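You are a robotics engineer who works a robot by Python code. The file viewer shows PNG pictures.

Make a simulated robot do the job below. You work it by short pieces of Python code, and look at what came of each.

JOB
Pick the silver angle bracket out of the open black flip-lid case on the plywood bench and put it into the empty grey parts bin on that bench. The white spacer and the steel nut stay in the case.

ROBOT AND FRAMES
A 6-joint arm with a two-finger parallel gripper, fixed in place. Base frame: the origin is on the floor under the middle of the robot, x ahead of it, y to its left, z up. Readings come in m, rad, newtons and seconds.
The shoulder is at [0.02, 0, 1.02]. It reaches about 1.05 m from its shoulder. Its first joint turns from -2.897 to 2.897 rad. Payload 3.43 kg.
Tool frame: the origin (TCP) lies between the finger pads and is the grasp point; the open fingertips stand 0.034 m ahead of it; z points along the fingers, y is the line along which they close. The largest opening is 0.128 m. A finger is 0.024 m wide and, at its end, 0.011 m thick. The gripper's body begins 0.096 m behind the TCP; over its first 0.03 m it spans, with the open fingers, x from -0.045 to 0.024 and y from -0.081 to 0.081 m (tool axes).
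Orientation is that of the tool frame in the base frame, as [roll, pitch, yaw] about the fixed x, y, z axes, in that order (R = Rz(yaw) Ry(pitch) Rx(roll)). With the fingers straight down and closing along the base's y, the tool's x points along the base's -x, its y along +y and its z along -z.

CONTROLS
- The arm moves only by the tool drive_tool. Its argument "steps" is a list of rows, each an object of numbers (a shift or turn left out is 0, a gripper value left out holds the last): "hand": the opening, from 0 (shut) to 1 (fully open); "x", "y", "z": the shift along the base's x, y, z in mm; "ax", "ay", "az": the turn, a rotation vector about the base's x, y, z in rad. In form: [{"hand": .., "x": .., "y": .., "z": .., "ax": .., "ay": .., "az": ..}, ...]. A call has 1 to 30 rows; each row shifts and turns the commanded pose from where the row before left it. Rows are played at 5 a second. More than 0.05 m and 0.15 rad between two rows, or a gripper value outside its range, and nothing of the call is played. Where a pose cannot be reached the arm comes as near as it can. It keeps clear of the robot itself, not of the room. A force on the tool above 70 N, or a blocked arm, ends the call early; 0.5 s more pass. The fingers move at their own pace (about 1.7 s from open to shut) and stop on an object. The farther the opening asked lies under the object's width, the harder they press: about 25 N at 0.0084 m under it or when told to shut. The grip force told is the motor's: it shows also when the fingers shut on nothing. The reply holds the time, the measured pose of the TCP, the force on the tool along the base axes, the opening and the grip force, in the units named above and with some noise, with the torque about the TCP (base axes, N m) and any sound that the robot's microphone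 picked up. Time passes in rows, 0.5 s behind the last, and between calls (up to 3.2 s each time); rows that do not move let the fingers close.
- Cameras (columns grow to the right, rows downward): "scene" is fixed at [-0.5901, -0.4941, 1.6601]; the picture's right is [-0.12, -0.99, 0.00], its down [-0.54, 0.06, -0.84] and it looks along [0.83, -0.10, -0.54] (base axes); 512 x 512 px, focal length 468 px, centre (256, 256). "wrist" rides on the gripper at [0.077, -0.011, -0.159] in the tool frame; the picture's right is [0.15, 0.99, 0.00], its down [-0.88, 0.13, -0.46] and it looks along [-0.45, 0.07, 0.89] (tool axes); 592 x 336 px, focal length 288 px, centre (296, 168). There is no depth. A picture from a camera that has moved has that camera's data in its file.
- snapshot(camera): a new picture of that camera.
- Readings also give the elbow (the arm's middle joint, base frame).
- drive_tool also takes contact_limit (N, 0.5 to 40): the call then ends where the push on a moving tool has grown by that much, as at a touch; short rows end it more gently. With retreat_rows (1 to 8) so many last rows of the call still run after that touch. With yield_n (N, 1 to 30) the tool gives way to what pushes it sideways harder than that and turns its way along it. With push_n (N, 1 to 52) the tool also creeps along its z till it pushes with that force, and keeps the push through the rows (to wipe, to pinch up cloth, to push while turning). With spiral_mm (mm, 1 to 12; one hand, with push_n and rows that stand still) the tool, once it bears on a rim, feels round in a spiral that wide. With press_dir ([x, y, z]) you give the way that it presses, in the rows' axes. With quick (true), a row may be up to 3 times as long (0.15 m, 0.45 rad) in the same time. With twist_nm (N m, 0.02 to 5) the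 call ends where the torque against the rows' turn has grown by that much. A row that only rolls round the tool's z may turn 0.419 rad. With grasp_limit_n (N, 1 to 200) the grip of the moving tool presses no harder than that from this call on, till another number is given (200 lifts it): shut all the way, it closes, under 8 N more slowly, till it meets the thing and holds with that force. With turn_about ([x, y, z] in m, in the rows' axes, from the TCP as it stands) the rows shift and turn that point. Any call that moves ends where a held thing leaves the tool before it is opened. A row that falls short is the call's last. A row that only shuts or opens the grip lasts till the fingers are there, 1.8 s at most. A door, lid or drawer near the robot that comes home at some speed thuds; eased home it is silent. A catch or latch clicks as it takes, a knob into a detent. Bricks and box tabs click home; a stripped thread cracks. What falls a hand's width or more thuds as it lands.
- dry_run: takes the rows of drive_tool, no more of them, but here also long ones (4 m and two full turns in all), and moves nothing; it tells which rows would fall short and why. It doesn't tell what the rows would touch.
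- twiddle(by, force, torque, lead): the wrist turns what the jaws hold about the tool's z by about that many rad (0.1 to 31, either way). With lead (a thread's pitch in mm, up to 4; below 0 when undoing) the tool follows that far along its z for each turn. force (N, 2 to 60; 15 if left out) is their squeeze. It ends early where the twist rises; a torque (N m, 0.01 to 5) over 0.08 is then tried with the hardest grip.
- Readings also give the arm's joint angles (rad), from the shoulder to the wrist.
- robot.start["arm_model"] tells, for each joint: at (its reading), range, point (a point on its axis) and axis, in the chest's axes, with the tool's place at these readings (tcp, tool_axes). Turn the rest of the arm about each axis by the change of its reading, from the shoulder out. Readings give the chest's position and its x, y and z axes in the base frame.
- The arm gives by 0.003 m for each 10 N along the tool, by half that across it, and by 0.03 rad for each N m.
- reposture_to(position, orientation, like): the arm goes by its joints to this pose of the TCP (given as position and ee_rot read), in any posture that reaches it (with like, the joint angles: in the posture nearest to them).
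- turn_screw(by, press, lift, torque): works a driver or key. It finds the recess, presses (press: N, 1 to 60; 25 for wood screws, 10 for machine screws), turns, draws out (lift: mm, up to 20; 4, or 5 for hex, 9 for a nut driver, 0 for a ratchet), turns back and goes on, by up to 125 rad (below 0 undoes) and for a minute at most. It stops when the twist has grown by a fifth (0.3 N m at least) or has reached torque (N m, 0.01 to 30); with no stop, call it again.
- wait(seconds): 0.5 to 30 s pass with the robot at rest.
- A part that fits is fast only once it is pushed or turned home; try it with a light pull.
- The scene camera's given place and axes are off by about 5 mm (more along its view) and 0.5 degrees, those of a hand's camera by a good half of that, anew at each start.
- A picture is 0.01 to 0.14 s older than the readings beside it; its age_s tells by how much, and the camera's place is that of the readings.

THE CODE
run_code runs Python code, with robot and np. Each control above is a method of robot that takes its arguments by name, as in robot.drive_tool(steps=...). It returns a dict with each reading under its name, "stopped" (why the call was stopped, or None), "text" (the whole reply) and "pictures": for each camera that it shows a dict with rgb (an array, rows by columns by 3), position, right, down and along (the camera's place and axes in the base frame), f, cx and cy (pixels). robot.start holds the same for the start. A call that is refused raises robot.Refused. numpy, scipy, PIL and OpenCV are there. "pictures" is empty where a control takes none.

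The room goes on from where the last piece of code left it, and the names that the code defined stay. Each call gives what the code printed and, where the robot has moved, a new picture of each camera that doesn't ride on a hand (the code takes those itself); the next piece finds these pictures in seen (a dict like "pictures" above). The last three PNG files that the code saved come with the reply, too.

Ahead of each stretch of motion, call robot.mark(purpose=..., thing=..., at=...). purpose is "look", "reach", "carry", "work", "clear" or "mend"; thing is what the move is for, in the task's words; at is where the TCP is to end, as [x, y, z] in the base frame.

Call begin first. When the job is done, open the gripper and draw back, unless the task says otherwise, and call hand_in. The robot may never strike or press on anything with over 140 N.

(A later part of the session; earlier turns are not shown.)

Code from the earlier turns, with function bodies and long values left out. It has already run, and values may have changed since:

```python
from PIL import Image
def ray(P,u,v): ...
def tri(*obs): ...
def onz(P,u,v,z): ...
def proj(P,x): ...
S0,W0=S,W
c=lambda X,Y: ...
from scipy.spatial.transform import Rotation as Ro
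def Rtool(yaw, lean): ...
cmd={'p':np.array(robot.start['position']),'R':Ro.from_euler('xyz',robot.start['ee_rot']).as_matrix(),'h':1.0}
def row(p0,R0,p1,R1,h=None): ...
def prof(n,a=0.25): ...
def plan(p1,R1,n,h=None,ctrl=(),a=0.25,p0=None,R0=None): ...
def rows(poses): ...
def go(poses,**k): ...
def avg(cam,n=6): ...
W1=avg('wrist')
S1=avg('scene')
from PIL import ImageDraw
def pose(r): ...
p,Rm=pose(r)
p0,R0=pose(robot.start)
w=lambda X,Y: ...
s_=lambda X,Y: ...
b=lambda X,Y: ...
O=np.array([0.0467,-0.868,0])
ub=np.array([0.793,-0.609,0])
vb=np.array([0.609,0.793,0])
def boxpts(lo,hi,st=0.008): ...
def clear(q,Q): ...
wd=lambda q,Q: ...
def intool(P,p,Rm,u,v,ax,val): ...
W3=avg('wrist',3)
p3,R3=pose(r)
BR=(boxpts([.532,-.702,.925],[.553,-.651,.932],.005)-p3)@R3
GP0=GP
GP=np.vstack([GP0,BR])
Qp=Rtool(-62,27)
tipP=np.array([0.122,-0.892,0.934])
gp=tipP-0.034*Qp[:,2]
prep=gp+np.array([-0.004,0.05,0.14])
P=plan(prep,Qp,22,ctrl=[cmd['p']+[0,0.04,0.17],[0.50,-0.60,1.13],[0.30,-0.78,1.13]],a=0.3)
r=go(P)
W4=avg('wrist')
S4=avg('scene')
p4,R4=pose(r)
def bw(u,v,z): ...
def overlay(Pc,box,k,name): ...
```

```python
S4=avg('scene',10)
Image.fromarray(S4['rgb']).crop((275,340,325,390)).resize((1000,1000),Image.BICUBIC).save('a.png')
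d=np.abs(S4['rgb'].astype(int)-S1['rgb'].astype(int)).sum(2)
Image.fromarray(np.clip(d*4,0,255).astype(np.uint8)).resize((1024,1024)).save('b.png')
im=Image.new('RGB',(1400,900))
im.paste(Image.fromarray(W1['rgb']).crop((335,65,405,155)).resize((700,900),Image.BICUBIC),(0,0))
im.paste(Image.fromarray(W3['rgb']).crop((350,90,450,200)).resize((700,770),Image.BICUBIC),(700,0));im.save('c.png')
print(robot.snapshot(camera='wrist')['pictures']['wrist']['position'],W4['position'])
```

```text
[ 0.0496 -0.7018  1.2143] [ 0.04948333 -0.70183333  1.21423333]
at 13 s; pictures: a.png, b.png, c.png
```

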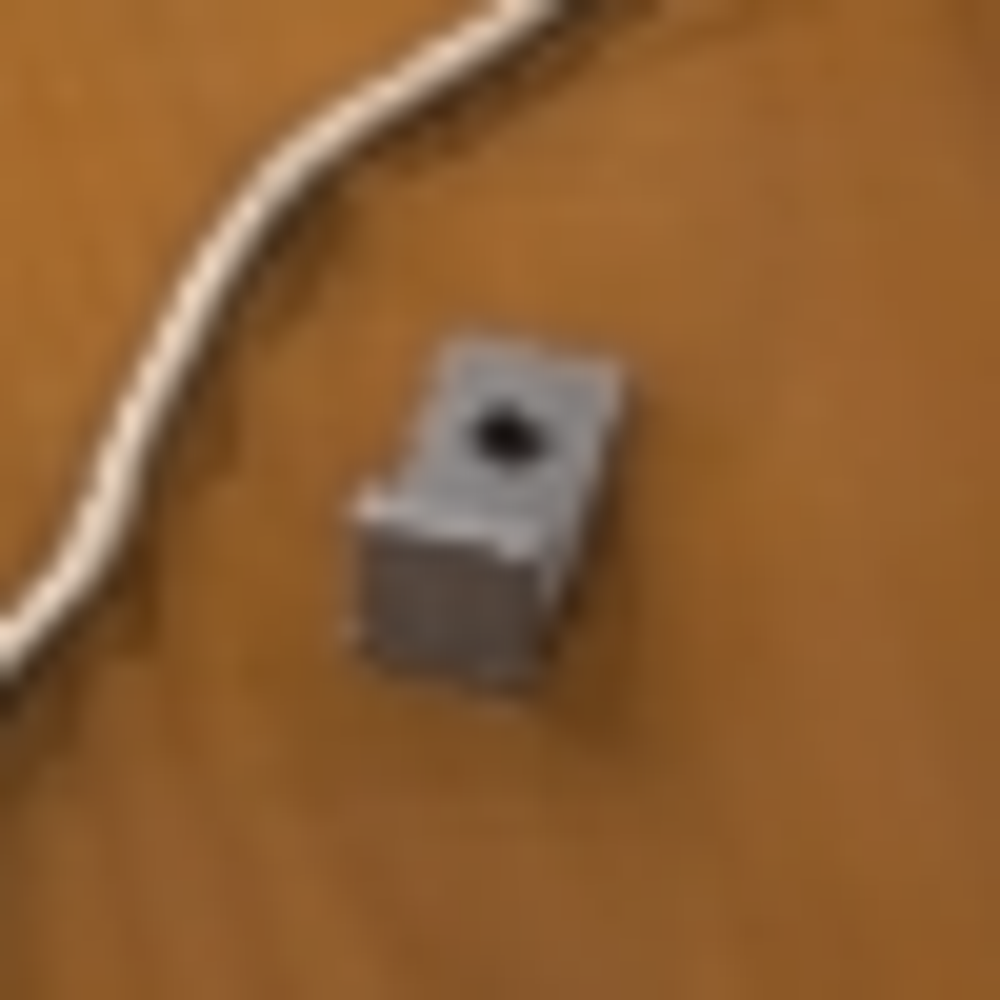

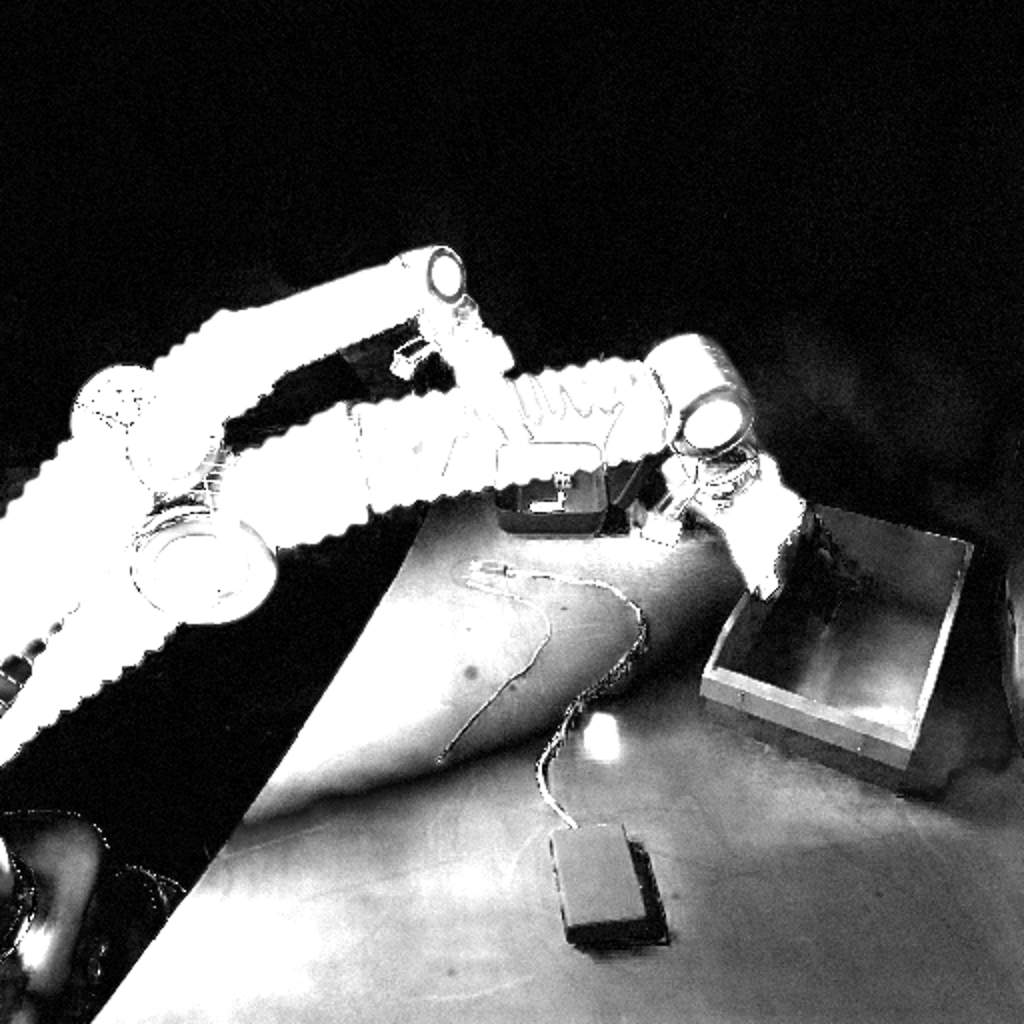

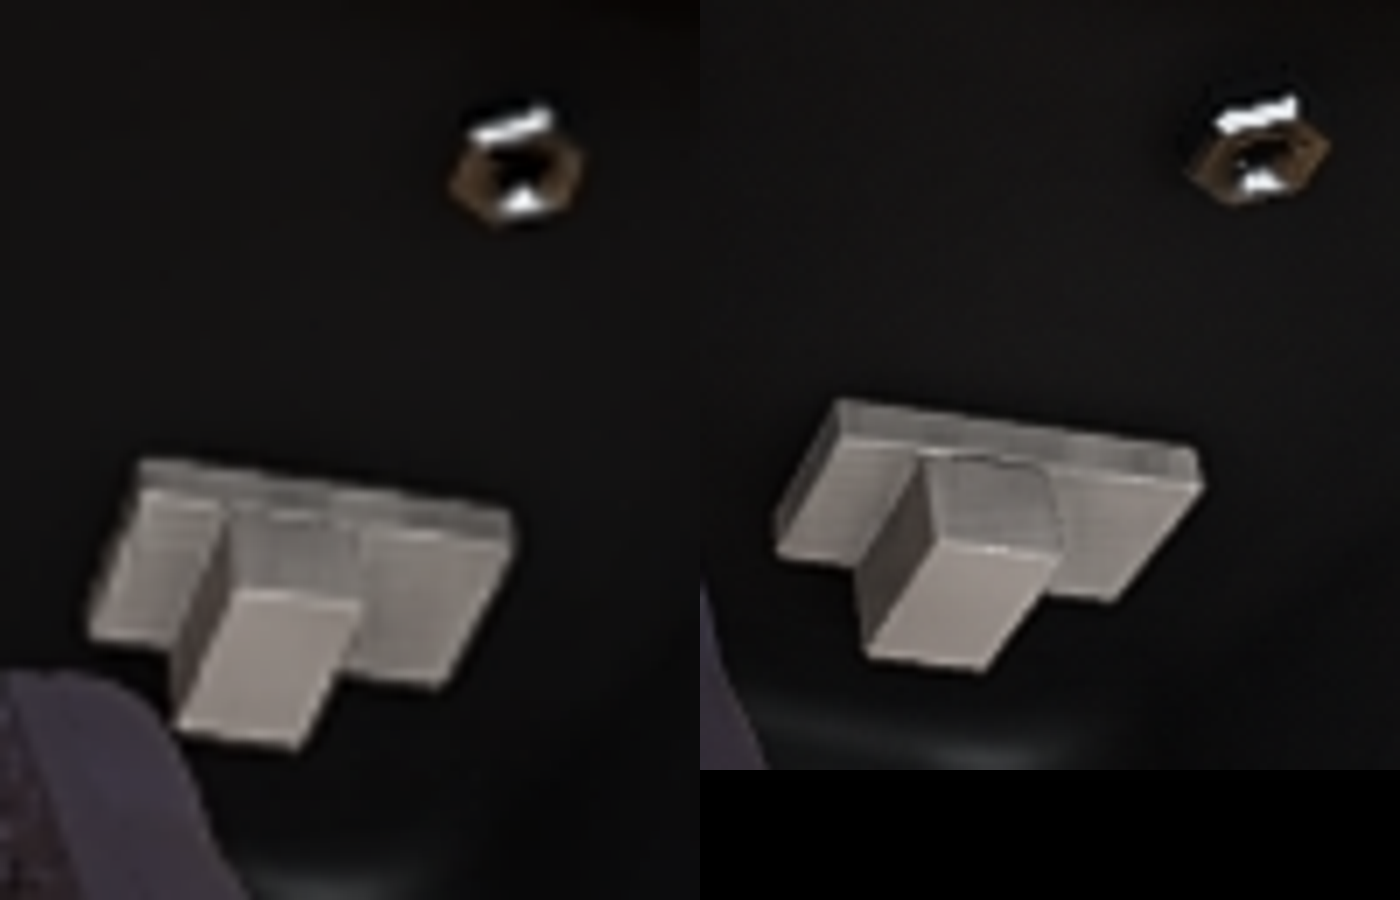

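```python
from scipy.optimize import least_squares
c1=lambda X,Y:(335+X/10,65+Y/10);c3=lambda X,Y:(350+(X-700)/7,90+Y/7);h=lambda X,Y:(X/2.5,Y/2.5)
cams={'S':S4,'W0':W0,'W1':W1,'W3':W3,'W4':W4}
T={'nut':[('W1',c1(518,172)),('W3',c3(1260,160)),('W0',(35.3,188.2)),('S',s_(342,515))],
'spBL':[('W1',c1(140,457)),('W3',c3(838,398))],
'spBR':[('W1',c1(513,510)),('W3',c3(1197,449))],
'spTL':[('W1',c1(238,590)),('W3',c3(940,538))],
'spTR':[('W1',c1(364,603)),('W3',c3(1063,552))],
'spFR':[('W1',c1(299,752)),('W3',c3(987,673)),('S',s_(675,443))],
'spFL':[('W1',c1(174,738)),('W3',c3(866,659))],
'hole':[('W1',w(556,240)),('W0',(17.3,151.2)),('S',s_(458,728))],
'wire':[('S',(234,291)),('W0',(71,72.5))],
'plug':[('S',(236,160+860/7)),('W0',(69,91.5))],
'knot':[('W1',h(122,75)),('S',(654.5/2,673/2))],
'ring':[('W1',(835/6,120+290/6)),('W4',h(1030,322)),('S',(280+338/4.5,170+545/4.5))],
'binBL':[('W4',h(932,581)),('S',b(362,85))],
'binBR':[('W4',h(616,606)),('S',b(882,218))],
'binFR':[('W4',h(131,111)),('S',b(698,840))],
'binKL':[('W4',h(815,143)),('S',b(150,435))]}
for k,o in T.items():print(k,tri(*[(cams[n],*uv) for n,uv in o]))
def adj(Pc,d):
    M=np.column_stack([Pc['right'],Pc['down'],Pc['along']]);M2=M@Ro.from_rotvec(d[3:]).as_matrix()
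    o=dict(Pc);o.update(position=Pc['position']+M@d[:3],right=M2[:,0],down=M2[:,1],along=M2[:,2]);return o
keys=[k for k in T if k not in('binKL',)]
known=[('S',p+Rm@[0,-.0366,.033],s_(390,410),.6),('S',p0+R0@[.012,.070,.033],(125/6,25+1106/6),.8),('S',p0+R0@[.012,-.070,.033],(545/6,25+1080/6),.8),('S',p4+R4@[.012,-.011,.033],(280+460/4.5,170+585/4.5),.8),('W4',p4+R4@[.012,0,.033],h(741,315),.7)]
def res(x):
    C={n:adj(c_,x[:6] if n=='S' else x[6:12]) for n,c_ in cams.items()};e=list(x[:12]/np.r_[[.005]*2,.008,[.008]*3,[.003]*3,[.005]*3])
    for i,k in enumerate(keys):
        for n,uv in T[k]:e+=list((proj(C[n],x[12+3*i:15+3*i])-uv)/(1.5 if k=='ring' else .5))
    for n,X,uv,sg in known:e+=list((proj(C[n],X)-uv)/sg)
    return np.array(e)
x0=np.r_[np.zeros(12),np.concatenate([tri(*[(cams[n],*uv) for n,uv in T[k]])[0] for k in keys])]
sol=least_squares(res,x0,loss='soft_l1',x_scale=0.005);dS,dW=sol.x[:6],sol.x[6:12]
print(dS.round(4),dW.round(4),np.sqrt((sol.fun**2).mean()),np.abs(sol.fun).max())
for i,k in enumerate(keys):print(k,sol.x[12+3*i:15+3*i].round(4))
Sa=adj(S4,dS);e_=lambda X,Y:(275+X/20,340+Y/20)
for zb in (0.92,0.924):
    C=[onz(Sa,*e_(360,665),zb),onz(Sa,*e_(530,695),zb),onz(Sa,*e_(628,358),zb+.004),onz(Sa,*e_(452,335),zb+.004)];d=(C[2]+C[3]-C[0]-C[1])/2
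    print(C,np.degrees(np.arctan2(d[1],d[0])),np.linalg.norm(d),'cable',[onz(Sa,*e_(*a),zb+.003) for a in [(270,190),(150,390),(90,570)]])
```

```text
nut (array([ 0.6212, -0.658 ,  0.9312]), [0.0033, 0.0027, 0.0049, 0.0027])
spBL (array([ 0.5992, -0.7012,  0.9247]), [0.0003, 0.0003])
spBR (array([ 0.6405, -0.7013,  0.9248]), [0.0005, 0.0005])
spTL (array([ 0.6094, -0.7025,  0.9413]), [0.0003, 0.0003])
spTR (array([ 0.6225, -0.7017,  0.9416]), [0.0004, 0.0004])
spFR (array([ 0.6244, -0.727 ,  0.9418]), [0.0016, 0.0007, 0.0023])
spFL (array([ 0.6087, -0.7241,  0.9431]), [0.0003, 0.0003])
hole (array([ 0.5404, -0.6707,  0.9312]), [0.0037, 0.0027, 0.0016])
wire (array([ 0.3818, -0.552 ,  0.9258]), [0.001, 0.001])
plug (array([ 0.4136, -0.5599,  0.9282]), [0.001, 0.001])
knot (array([ 0.2417, -0.7439,  0.8539]), [0.0311, 0.0311])
ring (array([ 0.3337, -0.8602,  0.9303]), [0.0011, 0.0028, 0.0037])
binBL (array([ 0.3633, -0.9753,  1.0345]), [0.0003, 0.0003])
binBR (array([ 0.2332, -1.1321,  1.0414]), [0.0015, 0.0015])
binFR (array([-0.0446, -0.9203,  1.0208]), [0.0037, 0.0037])
binKL (array([ 0.1152, -0.7907,  1.0587]), [0.0096, 0.0096])
[-0.0027 -0.0025 -0.0029 -0.004  -0.      0.0094] [ 0.0019 -0.0015  0.0083 -0.0003 -0.0024 -0.0069] 5.148808562425469 49.092981709238984
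nut [ 0.6211 -0.6575  0.9283]
spBL [ 0.6001 -0.7059  0.9192]
spBR [ 0.6412 -0.7061  0.9189]
spTL [ 0.6104 -0.7074  0.9355]
spTR [ 0.6235 -0.7065  0.9358]
spFR [ 0.6227 -0.726   0.9392]
spFL [ 0.6099 -0.7291  0.9371]
hole [ 0.5423 -0.6693  0.9288]
wire [ 0.3851 -0.549   0.922 ]
plug [ 0.417  -0.557   0.9242]
knot [ 0.2582 -0.7079  0.858 ]
ring [ 0.3349 -0.8639  0.9243]
binBL [ 0.3578 -0.9713  1.0327]
binBR [ 0.2353 -1.1332  1.0354]
binFR [-0.0416 -0.9229  1.0135]
[array([ 0.0867, -0.6482,  0.92  ]), array([ 0.0803, -0.6651,  0.92  ]), array([ 0.1227, -0.6846,  0.924 ]), array([ 0.1286, -0.6663,  0.924 ])] -24.038118603313926 0.0463256138653337 cable [array([ 0.154 , -0.6509,  0.923 ]), array([ 0.1258, -0.6325,  0.923 ]), array([ 0.1008, -0.6218,  0.923 ])]
[array([ 0.083 , -0.6474,  0.924 ]), array([ 0.0766, -0.6642,  0.924 ]), array([ 0.1188, -0.6835,  0.928 ]), array([ 0.1247, -0.6654,  0.928 ])] -23.96882490062923 0.046082805904154735 cable [array([ 0.15  , -0.6501,  0.927 ]), array([ 0.1219, -0.6318,  0.927 ]), array([ 0.0971, -0.6211,  0.927 ])]
at 13 s; pictures: none, as the robot has not moved
```

```python
T['knot']=[('W1',h(122,75)),('S',(563/2,608/2))];T['lipIn']=[('W4',h(205,158)),('S',b(688,795))]
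keys=[k for k in T if k!='binKL']
x0=np.r_[np.zeros(12),np.concatenate([tri(*[(cams[n],*uv) for n,uv in T[k]])[0] for k in keys])]
sol=least_squares(res,x0,loss='soft_l1',x_scale=0.005);dS,dW=sol.x[:6],sol.x[6:12]
print(dS.round(4),dW.round(4),np.sqrt((sol.fun**2).mean()),np.abs(sol.fun).max())
for i,k in enumerate(keys):print(k,sol.x[12+3*i:15+3*i].round(4))
Rg=Rtool(-24,15);hd=np.array([np.cos(np.radians(-24)),np.sin(np.radians(-24)),0])
heel=np.array([0.083,-0.6565,0.921])
g2=heel-0.003*hd+[0,0,0.001]-Rg@[0.012,0,0.034]
pre2=g2+[0,0,0.05]
P=plan(pre2,Rg,12,h=0.28,ctrl=[[0.09,-0.68,1.115]],a=0.35)
for q,Q,hh in P:print(q.round(3),round(clear(q,Q),3),end='; ')
dr_=robot.dry_run(steps=rows(P))['text'];print(dr_)
if dr_.startswith('every'):
    robot.mark(purpose='mend',thing='silver angle bracket',at=g2.round(4).tolist())
    r=go(P)
    W5=avg('wrist');S5=avg('scene');p5,R5=pose(r)
    Image.fromarray(W5['rgb']).resize((1480,840),Image.BICUBIC).save('c.png')
    Image.fromarray(W5['rgb']).crop((230,50,360,180)).resize((1040,1040),Image.BICUBIC).save('b.png')
    Image.fromarray(S5['rgb']).crop((265,315,335,385)).resize((1050,1050),Image.BICUBIC).save('a.png')
```

```text
[-0.0028 -0.0019 -0.0029 -0.0034  0.0002  0.0088] [ 0.0018 -0.0014  0.0079 -0.0004 -0.0022 -0.0065] 0.5264086645128088 2.6468291871917127
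nut [ 0.6213 -0.6577  0.9283]
spBL [ 0.6002 -0.7059  0.9194]
spBR [ 0.6412 -0.706   0.9192]
spTL [ 0.6104 -0.7073  0.9358]
spTR [ 0.6235 -0.7064  0.936 ]
spFR [ 0.6228 -0.7262  0.9393]
spFL [ 0.6099 -0.729   0.9374]
hole [ 0.5422 -0.6694  0.9289]
wire [ 0.3851 -0.5492  0.922 ]
plug [ 0.417  -0.5572  0.9242]
knot [ 0.3168 -0.6633  0.9211]
ring [ 0.3349 -0.8637  0.9246]
binBL [ 0.3584 -0.9718  1.0327]
binBR [ 0.2353 -1.1334  1.0356]
binFR [-0.0418 -0.9228  1.0136]
lipIn [-0.0221 -0.9301  1.0118]
[ 0.123 -0.818  1.107] 0.031; [ 0.12  -0.806  1.107] 0.031; [ 0.116 -0.787  1.107] 0.031; [ 0.11  -0.764  1.104] 0.037; [ 0.104 -0.741  1.099] 0.045; [ 0.099 -0.719  1.091] 0.054; [ 0.094 -0.699  1.079] 0.061; [ 0.09  -0.681  1.062] 0.066; [ 0.086 -0.669  1.043] 0.072; [ 0.084 -0.661  1.025] 0.078; [ 0.083 -0.657  1.012] 0.083; [ 0.083 -0.656  1.008] 0.084; every row is in reach
time_s: 15.4
position: [0.0833, -0.657, 1.0077]
ee_rot: [3.139, 0.258, 2.722]
force: [-0.1, 0.0, -0.1]
ft_torque: [-0.03, -0.01, -0.03]
grip_width: 0.036
grip_force: 0.1
joint angles: [1.564, 0.536, 0.0, 1.361, 0.258, 1.15, -1.241]
elbow: [0.0203, -0.2378, 1.3422]
joints allow a turn about the tool's z of: [4.189, -1.745]
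chest position: [0.0004, -0.0001, 1.0178]
chest axes: [[1.0, 0.0, 0.0], [0.0, 1.0, 0.0], [0.0, 0.0, 1.0]]
cmd [ 0.0828 -0.6564  1.0079] [3.142 0.262 2.723]
at 15 s; pictures: scene, c.png, b.png, a.png
```

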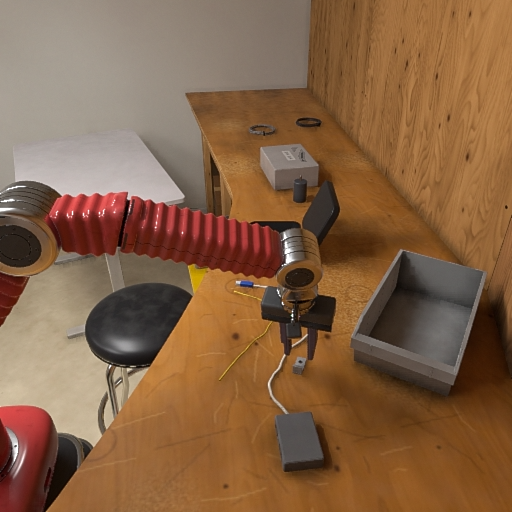

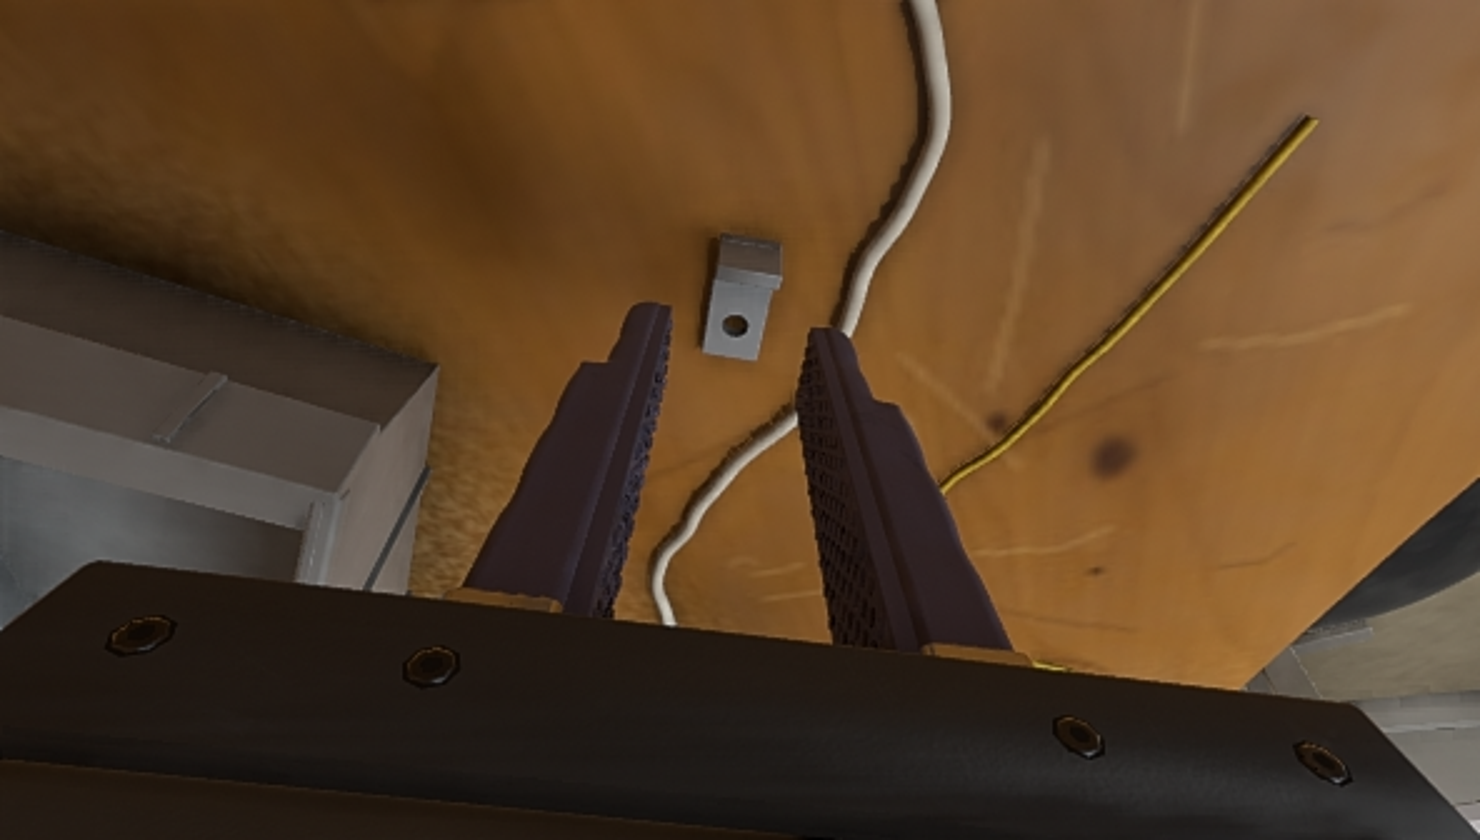

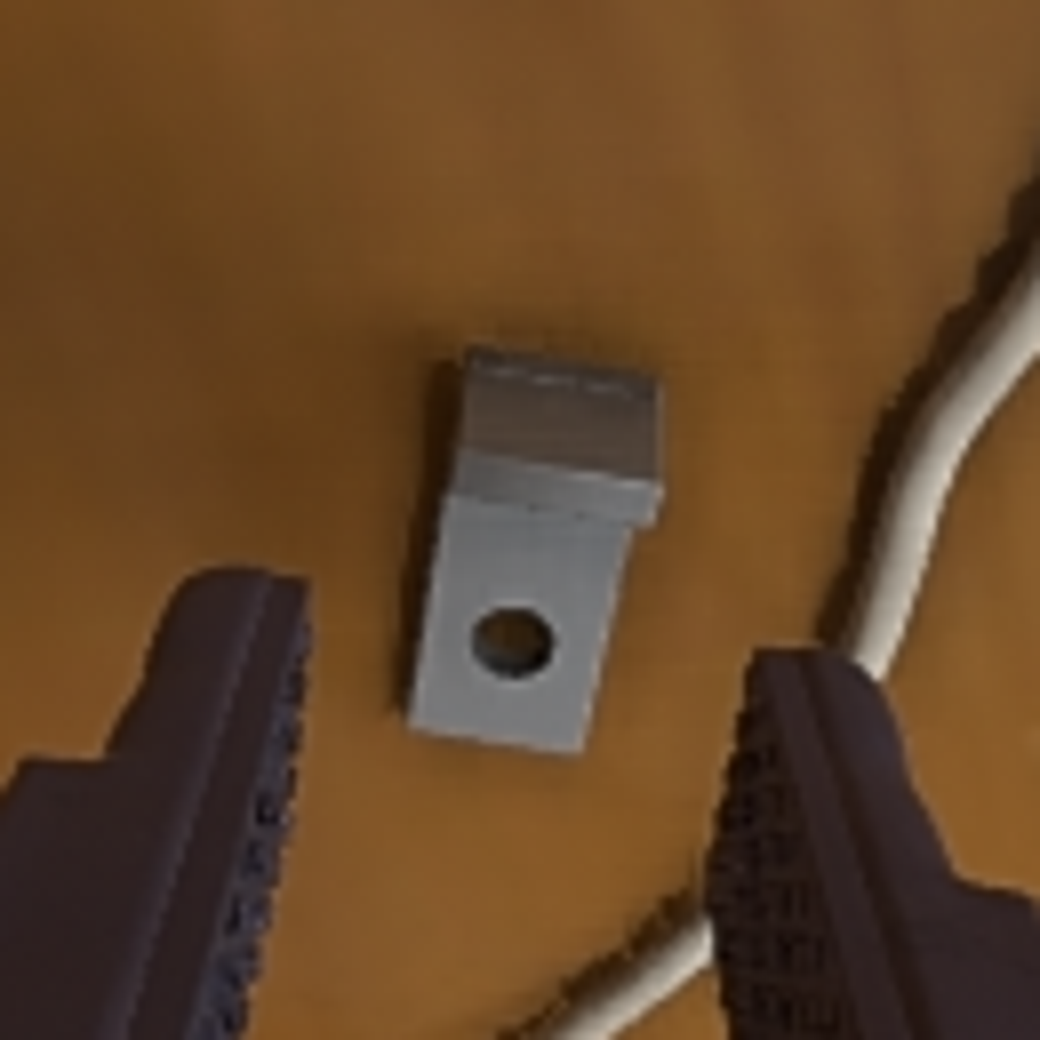

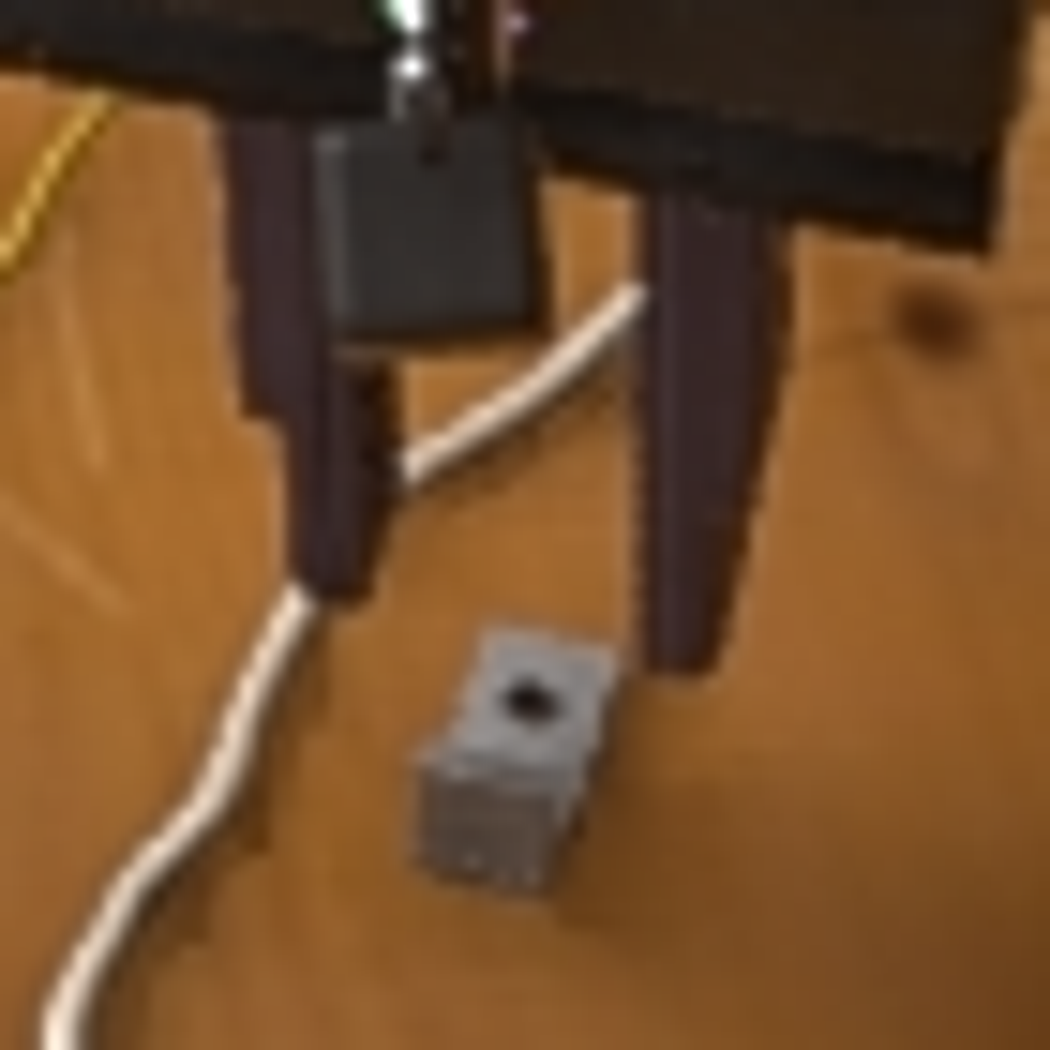

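```python
cams['W5']=W5;s5=lambda X,Y:(265+X/15,315+Y/15)
T.update({'wire2':[('W5',h(1312,119)),('S',(440/2,759/2))],'knot2':[('W5',h(1112,456)),('S',(471/2,672.5/2))],
'binBotL':[('W5',h(440,366)),('S',b(85,755))],'binFL':[('W5',h(337,493)),('S',b(66,615))],'hole2':[('W5',w(513,642)),('S',e_(508,435))]})
T['knot'].append(('W5',h(1096,571)))
known+=[('S',p5+R5@[.012,.0255,.033],s5(330,603),.5),('S',p5+R5@[.012,-.0255,.033],s5(680,678),.5)]
keys=[k for k in T if k!='binKL']
x0=np.r_[np.zeros(12),np.concatenate([tri(*[(cams[n],*uv) for n,uv in T[k]])[0] if k!='hole2' else [.11,-.67,.926] for k in keys])]
sol=least_squares(res,x0,loss='soft_l1',x_scale=0.005);dS,dW=sol.x[:6],sol.x[6:12]
print(dS.round(4),dW.round(4),np.sqrt((sol.fun**2).mean()),np.abs(sol.fun).max())
for i,k in enumerate(keys):
    X=sol.x[12+3*i:15+3*i];print(k,X.round(4),(round((X-O)@ub,4),round((X-O)@vb,4)) if k[:3] in('bin','lip') else '')
Wa=adj(W5,dW);nd=np.array([-hd[1],hd[0],0])
for zb in (0.919,0.922):
    C=[onz(Wa,*w(466,345),zb),onz(Wa,*w(660,374),zb),onz(Wa,*w(582,754),zb+.004),onz(Wa,*w(409,727),zb+.004)];d=(C[2]+C[3]-C[0]-C[1])/2
    print(zb,[((c_-heel)@np.c_[hd,nd]).round(4) for c_ in C],np.degrees(np.arctan2(d[1],d[0])),'cable',[((onz(Wa,*h(*a),zb+.003)-heel)@np.c_[hd,nd]).round(4) for a in [(890,235),(866,275),(848,325)]])
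for z in (0.94,0.943,0.946):print(z,[((onz(Wa,*w(*a),z)-heel)@np.c_[hd,nd]).round(4) for a in [(457,452),(664,484),(655,527)]])
print('lip in W5',[((onz(Wa,*h(*a),1.012)-O)@np.c_[ub,vb]).round(4) for a in [(303,531),(0,457),(337,493)]])
```

```text
[-0.0053 -0.0027 -0.0014 -0.0035  0.0021  0.0082] [ 0.0009 -0.0016  0.0062 -0.0049 -0.0011 -0.0021] 17.975910040343194 193.8604948492939
nut [ 0.6216 -0.6581  0.9289] 
spBL [ 0.6007 -0.7077  0.919 ] 
spBR [ 0.642  -0.7072  0.9195] 
spTL [ 0.6108 -0.7087  0.936 ] 
spTR [ 0.624  -0.7076  0.9364] 
spFR [ 0.6228 -0.7265  0.9405] 
spFL [ 0.6102 -0.7304  0.9378] 
hole [ 0.5421 -0.6696  0.9296] 
wire [ 0.3851 -0.5489  0.9227] 
plug [ 0.4169 -0.557   0.925 ] 
knot [ 0.3164 -0.6625  0.921 ] 
ring [ 0.3346 -0.8633  0.9266] 
binBL [ 0.3537 -0.9684  1.0378] (np.float64(0.3046), np.float64(0.1074))
binBR [ 0.2331 -1.1305  1.0392] (np.float64(0.3077), np.float64(-0.0946))
binFR [-0.0419 -0.921   1.0153] (np.float64(-0.038), np.float64(-0.096))
lipIn [-0.0224 -0.9283  1.0136] (np.float64(-0.0181), np.float64(-0.0899))
wire2 [ 0.0879 -0.4946  0.9238] 
knot2 [ 0.2186 -0.5383  0.9189] 
binBotL [ 0.1073 -0.7868  0.9194] (np.float64(-0.0014), np.float64(0.1013))
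binFL [ 0.0786 -0.7604  1.0164] (np.float64(-0.0402), np.float64(0.1048))
hole2 [ 0.114  -0.6696  0.9251] 
0.919 [array([ 0.0024, -0.009 ]), array([0.0023, 0.0112]), array([0.0492, 0.0106]), array([ 0.0488, -0.0096])] -24.69796880831278 cable [array([-0.0073,  0.0449]), array([0.0082, 0.0411]), array([0.0288, 0.0401])]
0.922 [array([ 0.0008, -0.0091]), array([0.0008, 0.0108]), array([0.047 , 0.0103]), array([ 0.0465, -0.0096])] -24.670745094598107 cable [array([-0.0088,  0.0441]), array([0.0066, 0.0404]), array([0.0268, 0.0393])]
0.94 [array([ 0.0026, -0.0086]), array([0.0027, 0.0116]), array([0.0076, 0.0116])]
0.943 [array([ 0.0008, -0.0086]), array([0.001 , 0.0113]), array([0.0058, 0.0112])]
0.946 [array([-0.001 , -0.0086]), array([-0.0007,  0.011 ]), array([0.004 , 0.0109])]
lip in W5 [array([-0.0132,  0.0943]), array([-0.0125,  0.0213]), array([-0.0342,  0.103 ])]
at 15 s; pictures: none, as the robot has not moved
```

```python
T['knot']=T['knot'][:2]
sol=least_squares(res,sol.x,loss='soft_l1',x_scale=0.005);dS,dW=sol.x[:6],sol.x[6:12]
print(dS.round(4),dW.round(4),np.sqrt((sol.fun**2).mean()),np.abs(sol.fun).max())
for i,k in enumerate(keys):
    X=sol.x[12+3*i:15+3*i]
    if i>9:print(k,X.round(4),((X-O)@np.c_[ub,vb]).round(4) if k[:3] in('bin','lip') else '')
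Wa=adj(W5,dW);heel2=(onz(Wa,*w(466,345),.9205)+onz(Wa,*w(660,374),.9205))/2;print('heel',heel2)
assert np.linalg.norm(heel2-heel)<0.004
g2=heel2-0.0025*hd-Rg@[0.012,0,0.034]
dz=np.cumsum([3]+[5]*7+[4,2.5,1.5]+[1.1]*10)/1000
P=[(np.r_[cmd['p'][:2]+(g2-cmd['p'])[:2]*min(1,a/0.025),cmd['p'][2]-a],Rg,None) for a in dz]
robot.mark(purpose='mend',thing='silver angle bracket',at=g2.round(4).tolist())
r=go(P,contact_limit=3)
W6=avg('wrist');S6=avg('scene');p6,R6=pose(r);print('low corner',p6+R6@[.012,0,.034])
Image.fromarray(W6['rgb']).crop((230,70,360,200)).resize((1040,1040),Image.BICUBIC).save('b.png')
```

```text
[-0.0042 -0.0029 -0.0016 -0.0038  0.0011  0.0081] [ 0.0016 -0.0012  0.007  -0.0014 -0.0014 -0.0059] 0.5132255248386223 2.334365866289444
knot [ 0.317  -0.6628  0.9218] 
ring [ 0.3351 -0.8633  0.9255] 
binBL [ 0.3571 -0.9702  1.0345] [0.3084 0.108 ]
binBR [ 0.2348 -1.1318  1.0371] [ 0.3098 -0.0947]
binFR [-0.0415 -0.9216  1.015 ] [-0.0373 -0.0963]
lipIn [-0.022  -0.9289  1.0132] [-0.0174 -0.0901]
wire2 [ 0.0872 -0.4949  0.9238] 
knot2 [ 0.217  -0.5382  0.919 ] 
binBotL [ 0.1087 -0.7874  0.9175] [1.000e-04 1.016e-01]
binFL [ 0.0805 -0.7614  1.0145] [-0.0381  0.1051]
hole2 [ 0.1137 -0.6691  0.925 ] 
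heel [ 0.08465 -0.65575  0.9205 ]
time_s: 19.9
position: [0.0841, -0.6563, 0.9554]
ee_rot: [3.141, 0.258, 2.722]
force: [0.4, 0.0, 0.0]
ft_torque: [0.01, 0.02, 0.0]
grip_width: 0.036
grip_force: 0.1
joint angles: [1.562, 0.572, 0.0, 1.435, 0.274, 1.044, -1.271]
elbow: [0.0206, -0.2516, 1.3338]
joints allow a turn about the tool's z of: [4.189, -1.745]
chest position: [0.0004, -0.0001, 1.0178]
chest axes: [[1.0, 0.0, 0.0], [0.0, 1.0, 0.0], [0.0, 0.0, 1.0]]
stopped in row 20: the force on the tool changed by as much as was asked; the commanded pose now lies on the row's line, as far along as the tool got
cmd [ 0.0841 -0.6563  0.9554] [3.141 0.258 2.722]
low corner [ 0.08143436 -0.65508884  0.91946356]
at 20 s; pictures: scene, b.png
```

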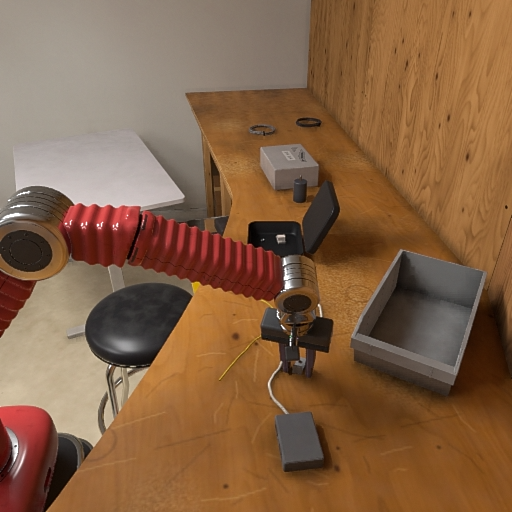

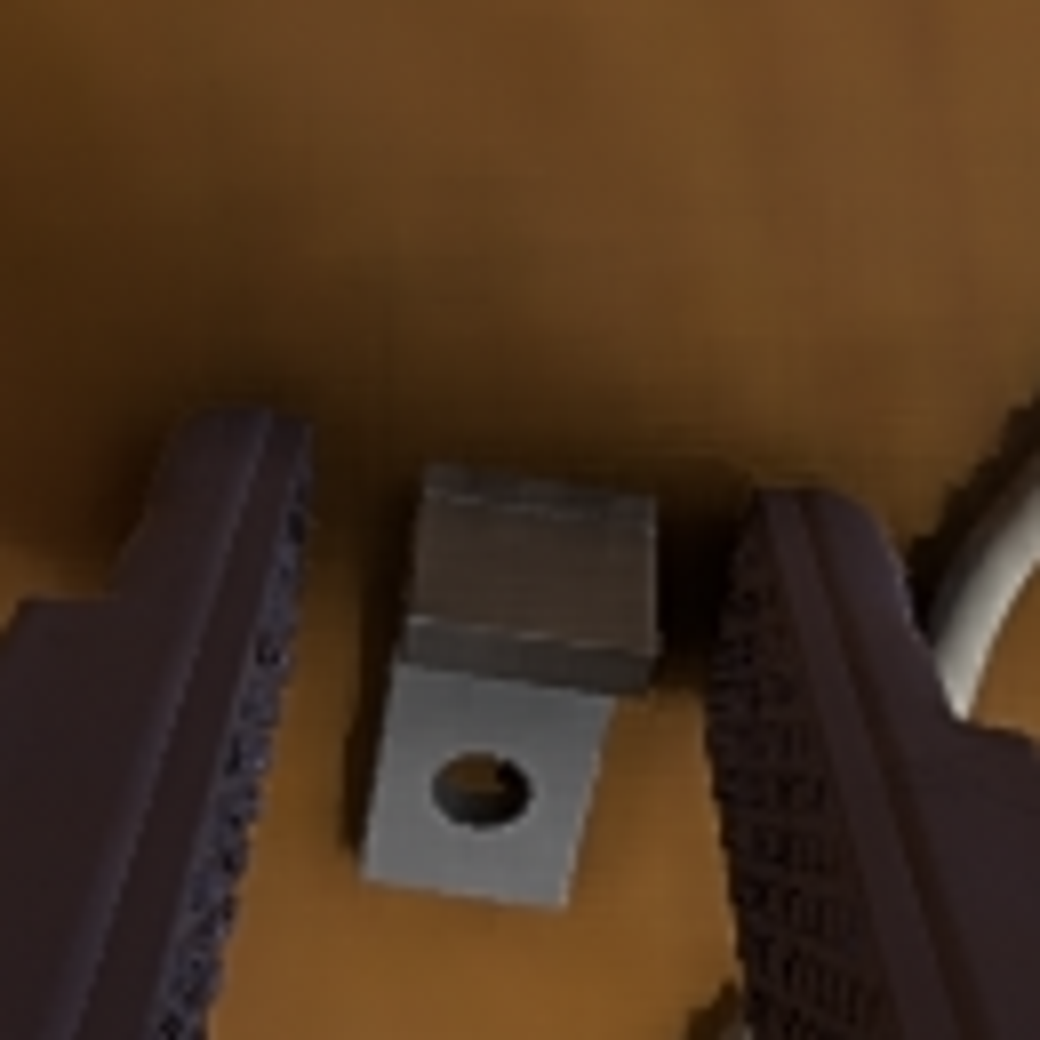

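```python
r=go([(cmd['p']+[0,0,0.0004],cmd['R'],0.2),(cmd['p']+[0,0,0.0004],cmd['R'],0.0)])
W7=avg('wrist',3);p7,R7=pose(r)
Image.fromarray(W7['rgb']).crop((230,70,360,200)).resize((1040,1040),Image.BICUBIC).save('b.png')
Bm=np.column_stack([hd,nd,[0,0,1]]);hl=np.r_[heel2[:2],0.9198]
BR=(hl+np.vstack([boxpts([0,-.0105,0],[.048,.0105,.0045],.005),boxpts([0,-.0105,0],[.005,.0105,.022],.005)])@Bm.T-p7)@R7
GP=np.vstack([GP0,BR])
BX=[([0.02,0.096,.92],[.31,.110,1.037]),([-0.01,0.096,.92],[.02,.110,1.037]),([-0.04,0.096,.92],[-.01,.110,1.027]),([-.04,-.10,.92],[.31,-.087,1.037]),([-.04,-.10,.96],[-.012,.11,1.016]),([-.02,-.10,.92],[.004,.11,.985]),([.3,-.1,.92],[.31,.11,1.037])]
for lean in (23,25,27):
    best=[]
    for yaw in range(-70,-25,8):
        Q=Rtool(yaw,lean);zt=0.923-(GP@Q.T)[:,2].min()
        for x in np.arange(0.07,0.14,0.005):
            for y in np.arange(-0.90,-0.82,0.003):
                q=np.array([x,y,zt])
                if 0.793<wd(q,Q)<0.7985:best.append((round(clear(q,Q),4),yaw,round(x,3),round(y,3),round(zt,4),round(wd(q,Q),3)))
    print(lean,[tuple(map(float,a)) for a in sorted(best)[::-1][:5]])
```

```text
time_s: 21.0
position: [0.084, -0.6544, 0.9551]
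ee_rot: [3.139, 0.259, 2.723]
force: [-0.3, -1.4, -0.3]
ft_torque: [-0.02, -0.03, -0.03]
grip_width: 0.0194
grip_force: 25.1
joint angles: [1.562, 0.569, 0.0, 1.438, 0.274, 1.042, -1.271]
elbow: [0.0217, -0.249, 1.3357]
joints allow a turn about the tool's z of: [4.189, -1.745]
chest position: [0.0004, -0.0001, 1.0178]
chest axes: [[1.0, 0.0, 0.0], [0.0, 1.0, 0.0], [0.0, 0.0, 1.0]]
cmd [ 0.0841 -0.6563  0.9558] [3.141 0.258 2.722]
23 [(0.0053, -70.0, 0.11, -0.87, 0.959, 0.798), (0.005, -70.0, 0.105, -0.87, 0.959, 0.798), (0.0042, -62.0, 0.11, -0.864, 0.959, 0.797), (0.0039, -62.0, 0.105, -0.864, 0.959, 0.797), (0.0038, -54.0, 0.11, -0.858, 0.959, 0.798)]
25 [(0.0042, -46.0, 0.105, -0.855, 0.9589, 0.796), (0.0041, -38.0, 0.11, -0.846, 0.9589, 0.798), (0.0035, -46.0, 0.11, -0.852, 0.9589, 0.794), (0.0032, -46.0, 0.115, -0.855, 0.9589, 0.797), (0.0032, -46.0, 0.11, -0.855, 0.9589, 0.797)]
27 [(0.0067, -38.0, 0.11, -0.849, 0.9587, 0.796), (0.0049, -38.0, 0.115, -0.849, 0.9587, 0.796), (0.003, -38.0, 0.105, -0.849, 0.9587, 0.796), (0.0027, -46.0, 0.1, -0.861, 0.9587, 0.796), (0.0019, -38.0, 0.12, -0.849, 0.9587, 0.796)]
at 21 s; pictures: scene, b.png
```

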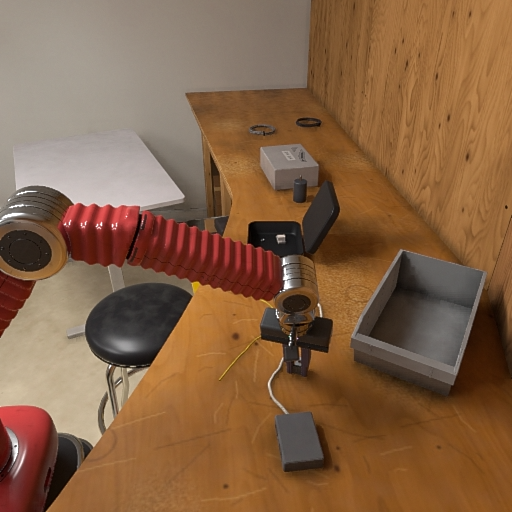

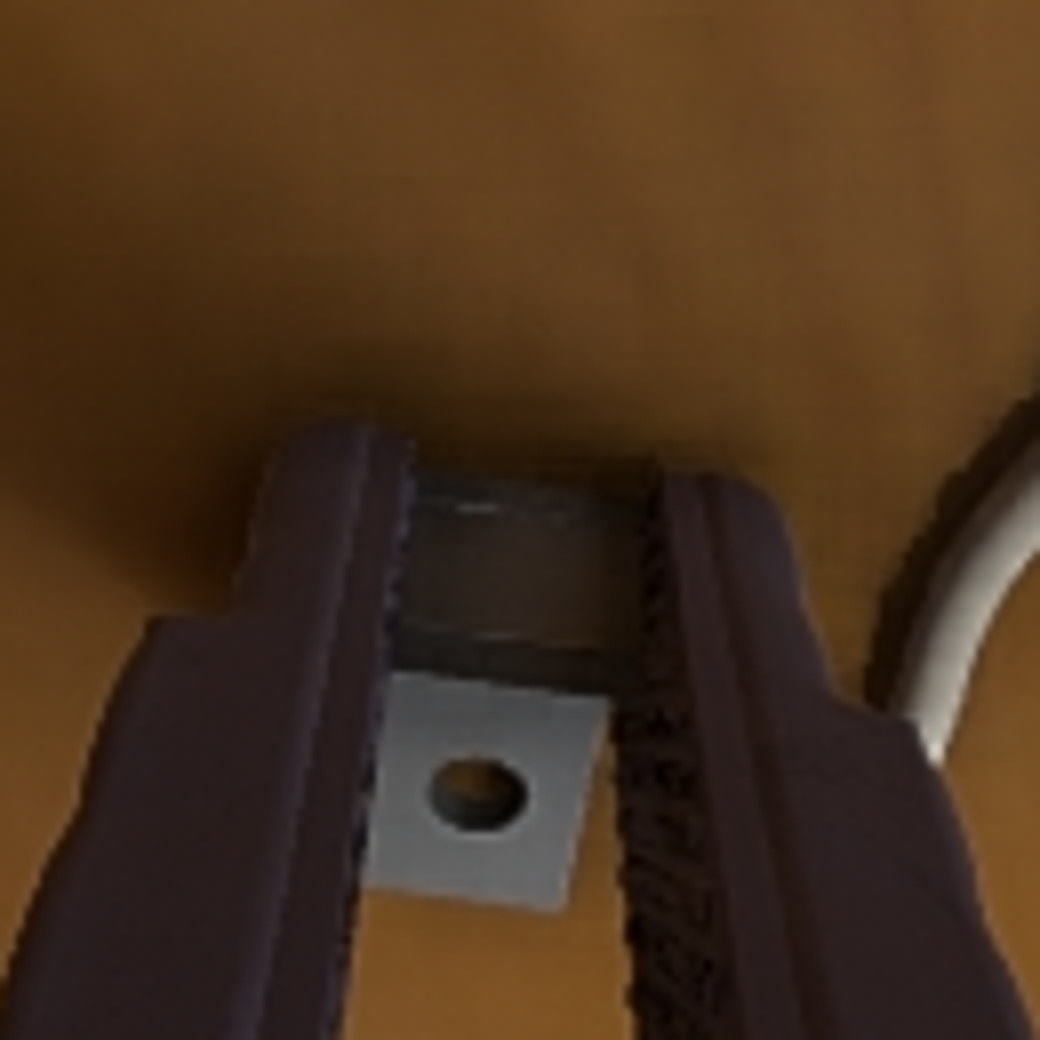

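```python
W4a=adj(W4,dW);uv=lambda X:((X-O)@np.c_[ub,vb]).round(4)
print('knees',[uv(onz(W4a,*h(*a),1.036)) for a in [(789,147),(815,143),(245,287),(262,285)]],'rim in',[uv(onz(W4a,*h(*a),1.036)) for a in [(850,355),(916,578)]])
print('lip',[uv(onz(W4a,*h(*a),1.014)) for a in [(205,158),(697,0)]])
BX=[([0.012,0.098,.92],[.31,.109,1.037]),([-0.005,0.098,.92],[.012,.109,1.035]),([-0.02,0.098,.92],[-.005,.109,1.028]),([-0.04,0.098,.92],[-.02,.109,1.022]),([-.04,-.10,.92],[.31,-.087,1.037]),([-.04,-.10,.96],[-.013,.11,1.016]),([-.02,-.10,.92],[.004,.11,.985]),([.3,-.1,.92],[.31,.11,1.037])]
from scipy.optimize import minimize
def mk(x):
    Q=Rtool(x[2]*500,x[3]*500)@Ro.from_rotvec([0,0,np.radians(x[4]*500)]).as_matrix()
    return np.array([x[0],x[1],0.9235-(GP@Q.T)[:,2].min()]),Q
for spin in (0,10,15,20,30):
  for yaw in (-50,-80):
    def cost(y):
        q,Q=mk(np.r_[y,spin/500]);return -clear(q,Q)+10*max(0,wd(q,Q)-0.7985)
    st=min(([x,y,yaw/500,l/500] for x in np.arange(.09,.13,.005) for y in np.arange(-.89,-.84,.005) for l in(24,26,28)),key=cost)
    o=minimize(cost,st,method='Nelder-Mead',options=dict(maxfev=400,initial_simplex=np.array(st)+np.vstack([np.zeros(4),0.003*np.eye(4)])))
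    q,Q=mk(np.r_[o.x,spin/500]);print(spin,round(-o.fun,4),q.round(4),(o.x[2:]*500).round(1),'tilt',np.degrees(np.arccos((Q@R7.T)[2,2])).round(1))
```

```text
knees [array([0.0149, 0.0999]), array([0.0156, 0.1069]), array([ 0.0177, -0.0971]), array([ 0.0185, -0.0901])] rim in [array([0.102 , 0.0999]), array([0.2998, 0.1   ])]
lip [array([-0.0178, -0.0892]), array([-0.0185,  0.0836])]
0 0.0072 [ 0.1099 -0.8545  0.9595] [-47.8  23.7] tilt 8.8
0 0.0065 [ 0.1089 -0.8695  0.9595] [-76.5  22.3] tilt 7.5
10 0.0089 [ 0.1146 -0.8633  0.9613] [-50.3  25.5] tilt 11.1
10 0.0096 [ 0.1136 -0.8745  0.9613] [-78.3  23.5] tilt 9.2
15 0.01 [ 0.1169 -0.8669  0.9622] [-51.1  26.4] tilt 12.5
15 0.0114 [ 0.1118 -0.883   0.9622] [-78.9  25.5] tilt 11.7
20 0.0114 [ 0.12   -0.8699  0.9631] [-49.7  27.8] tilt 14.6
20 0.0137 [ 0.1148 -0.8862  0.9631] [-79.8  26.3] tilt 13.2
30 0.011 [ 0.1238 -0.8696  0.9647] [-50.   27.7] tilt 16.4
30 0.0156 [ 0.1216 -0.8772  0.9643] [-81.3  24.4] tilt 13.5
at 21 s; pictures: none, as the robot has not moved
```

```python
gp,Qp=mk(np.array([0.1148,-0.886,-80/500,26.3/500,20/500]))
prep=gp+np.array([-0.008,0.050,0.14])
P=plan(prep,Qp,14,ctrl=[cmd['p']+[0,0,0.15],[0.088,-0.70,1.155]],a=0.35)
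for q,Q,_ in P:print(q.round(3),round(wd(q,Q),4),round(clear(q,Q),4))
low=gp+[0,0.0015,0.009]
P2=plan(low,Qp,10,ctrl=[gp+[-0.003,0.019,0.078]],p0=prep,R0=Qp,a=0.4)
print()
for q,Q,_ in P2:print(q.round(3),round(wd(q,Q),4),round(clear(q,Q),4))
print(robot.dry_run(steps=rows(P+P2+[(gp-[0,0,.004],Qp,None)]))['text'])
```

```text
[ 0.084 -0.656  0.96 ] 0.6552 0.0632
[ 0.084 -0.657  0.974] 0.6549 0.0663
[ 0.084 -0.657  0.995] 0.6557 0.065
[ 0.084 -0.66   1.022] 0.6587 0.0619
[ 0.085 -0.665  1.05 ] 0.6653 0.0549
[ 0.086 -0.675  1.078] 0.6767 0.0496
[ 0.088 -0.692  1.102] 0.6935 0.0515
[ 0.091 -0.716  1.118] 0.7144 0.0547
[ 0.095 -0.745  1.123] 0.7349 0.0572
[ 0.098 -0.773  1.121] 0.7533 0.0507
[ 0.102 -0.799  1.115] 0.7691 0.0438
[ 0.104 -0.819  1.109] 0.7814 0.0414
[ 0.106 -0.832  1.105] 0.7894 0.0398
[ 0.107 -0.836  1.103] 0.7922 0.0391

[ 0.107 -0.838  1.1  ] 0.7925 0.0363
[ 0.108 -0.842  1.09 ] 0.7932 0.0292
[ 0.109 -0.849  1.075] 0.7942 0.0233
[ 0.11  -0.857  1.057] 0.7952 0.0267
[ 0.111 -0.864  1.039] 0.7962 0.0268
[ 0.112 -0.87   1.02 ] 0.797 0.0206
[ 0.113 -0.876  1.002] 0.7977 0.0238
[ 0.114 -0.881  0.986] 0.7982 0.0189
[ 0.115 -0.884  0.976] 0.7985 0.0172
[ 0.115 -0.885  0.972] 0.7986 0.0166
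every row is in reach
at 21 s; pictures: scene
```

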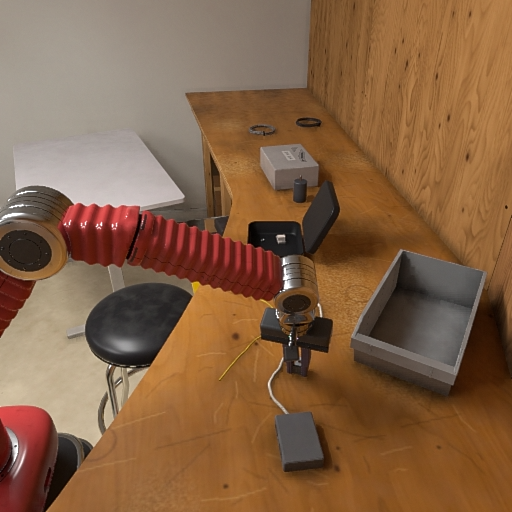

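```python
A=[(cmd['p'],cmd['R'],None)]+plan(prep,Qp,120,ctrl=[cmd['p']+[0,0,0.16],[0.094,-0.755,1.19]],a=0.01)+plan(low,Qp,60,ctrl=[gp+[-0.003,0.017,0.085]],p0=prep,R0=Qp,a=0.01)
X=np.array([a[0] for a in A]);L=np.r_[0,np.cumsum(np.linalg.norm(np.diff(X,axis=0),axis=1))]
rv=Ro.from_matrix(Qp@cmd['R'].T).as_rotvec();P=[]
for s in prof(21,0.35)*L[-1]:
    t=np.clip((s-0.01)/(L[120]-0.01),0,1);t=t*t*(3-2*t)
    P.append((np.array([np.interp(s,L,X[:,i]) for i in range(3)]),Ro.from_rotvec(rv*t).as_matrix()@cmd['R'],None))
cl=[round(clear(q,Q),3) for q,Q,_ in P];wm=max(wd(q,Q) for q,Q,_ in P);dr_=robot.dry_run(steps=rows(P))['text'];print(min(cl),wm,dr_)
assert min(cl)>0.015 and wm<0.8005 and dr_.startswith('every')
robot.mark(purpose='carry',thing='silver angle bracket',at=gp.round(4).tolist())
r=go(P)
W8=avg('wrist',3);S8=avg('scene',3);p8,R8=pose(r)
Image.fromarray(W8['rgb']).resize((1480,840),Image.BICUBIC).save('b.png')
Image.fromarray(S8['rgb']).crop((300,220,500,405)).resize((1000,925),Image.BICUBIC).save('a.png')
```

```text
0.017 0.7989828711165784 every row is in reach
Traceback (most recent call last):
  File "code26", line 11, in <module>
    r=go(P)
  File "code5", line 24, in go
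    r=robot.drive_tool(steps=rows(poses),**k)
Refused: row 7 steps farther than a row can; nothing moved
at 21 s; pictures: scene
```

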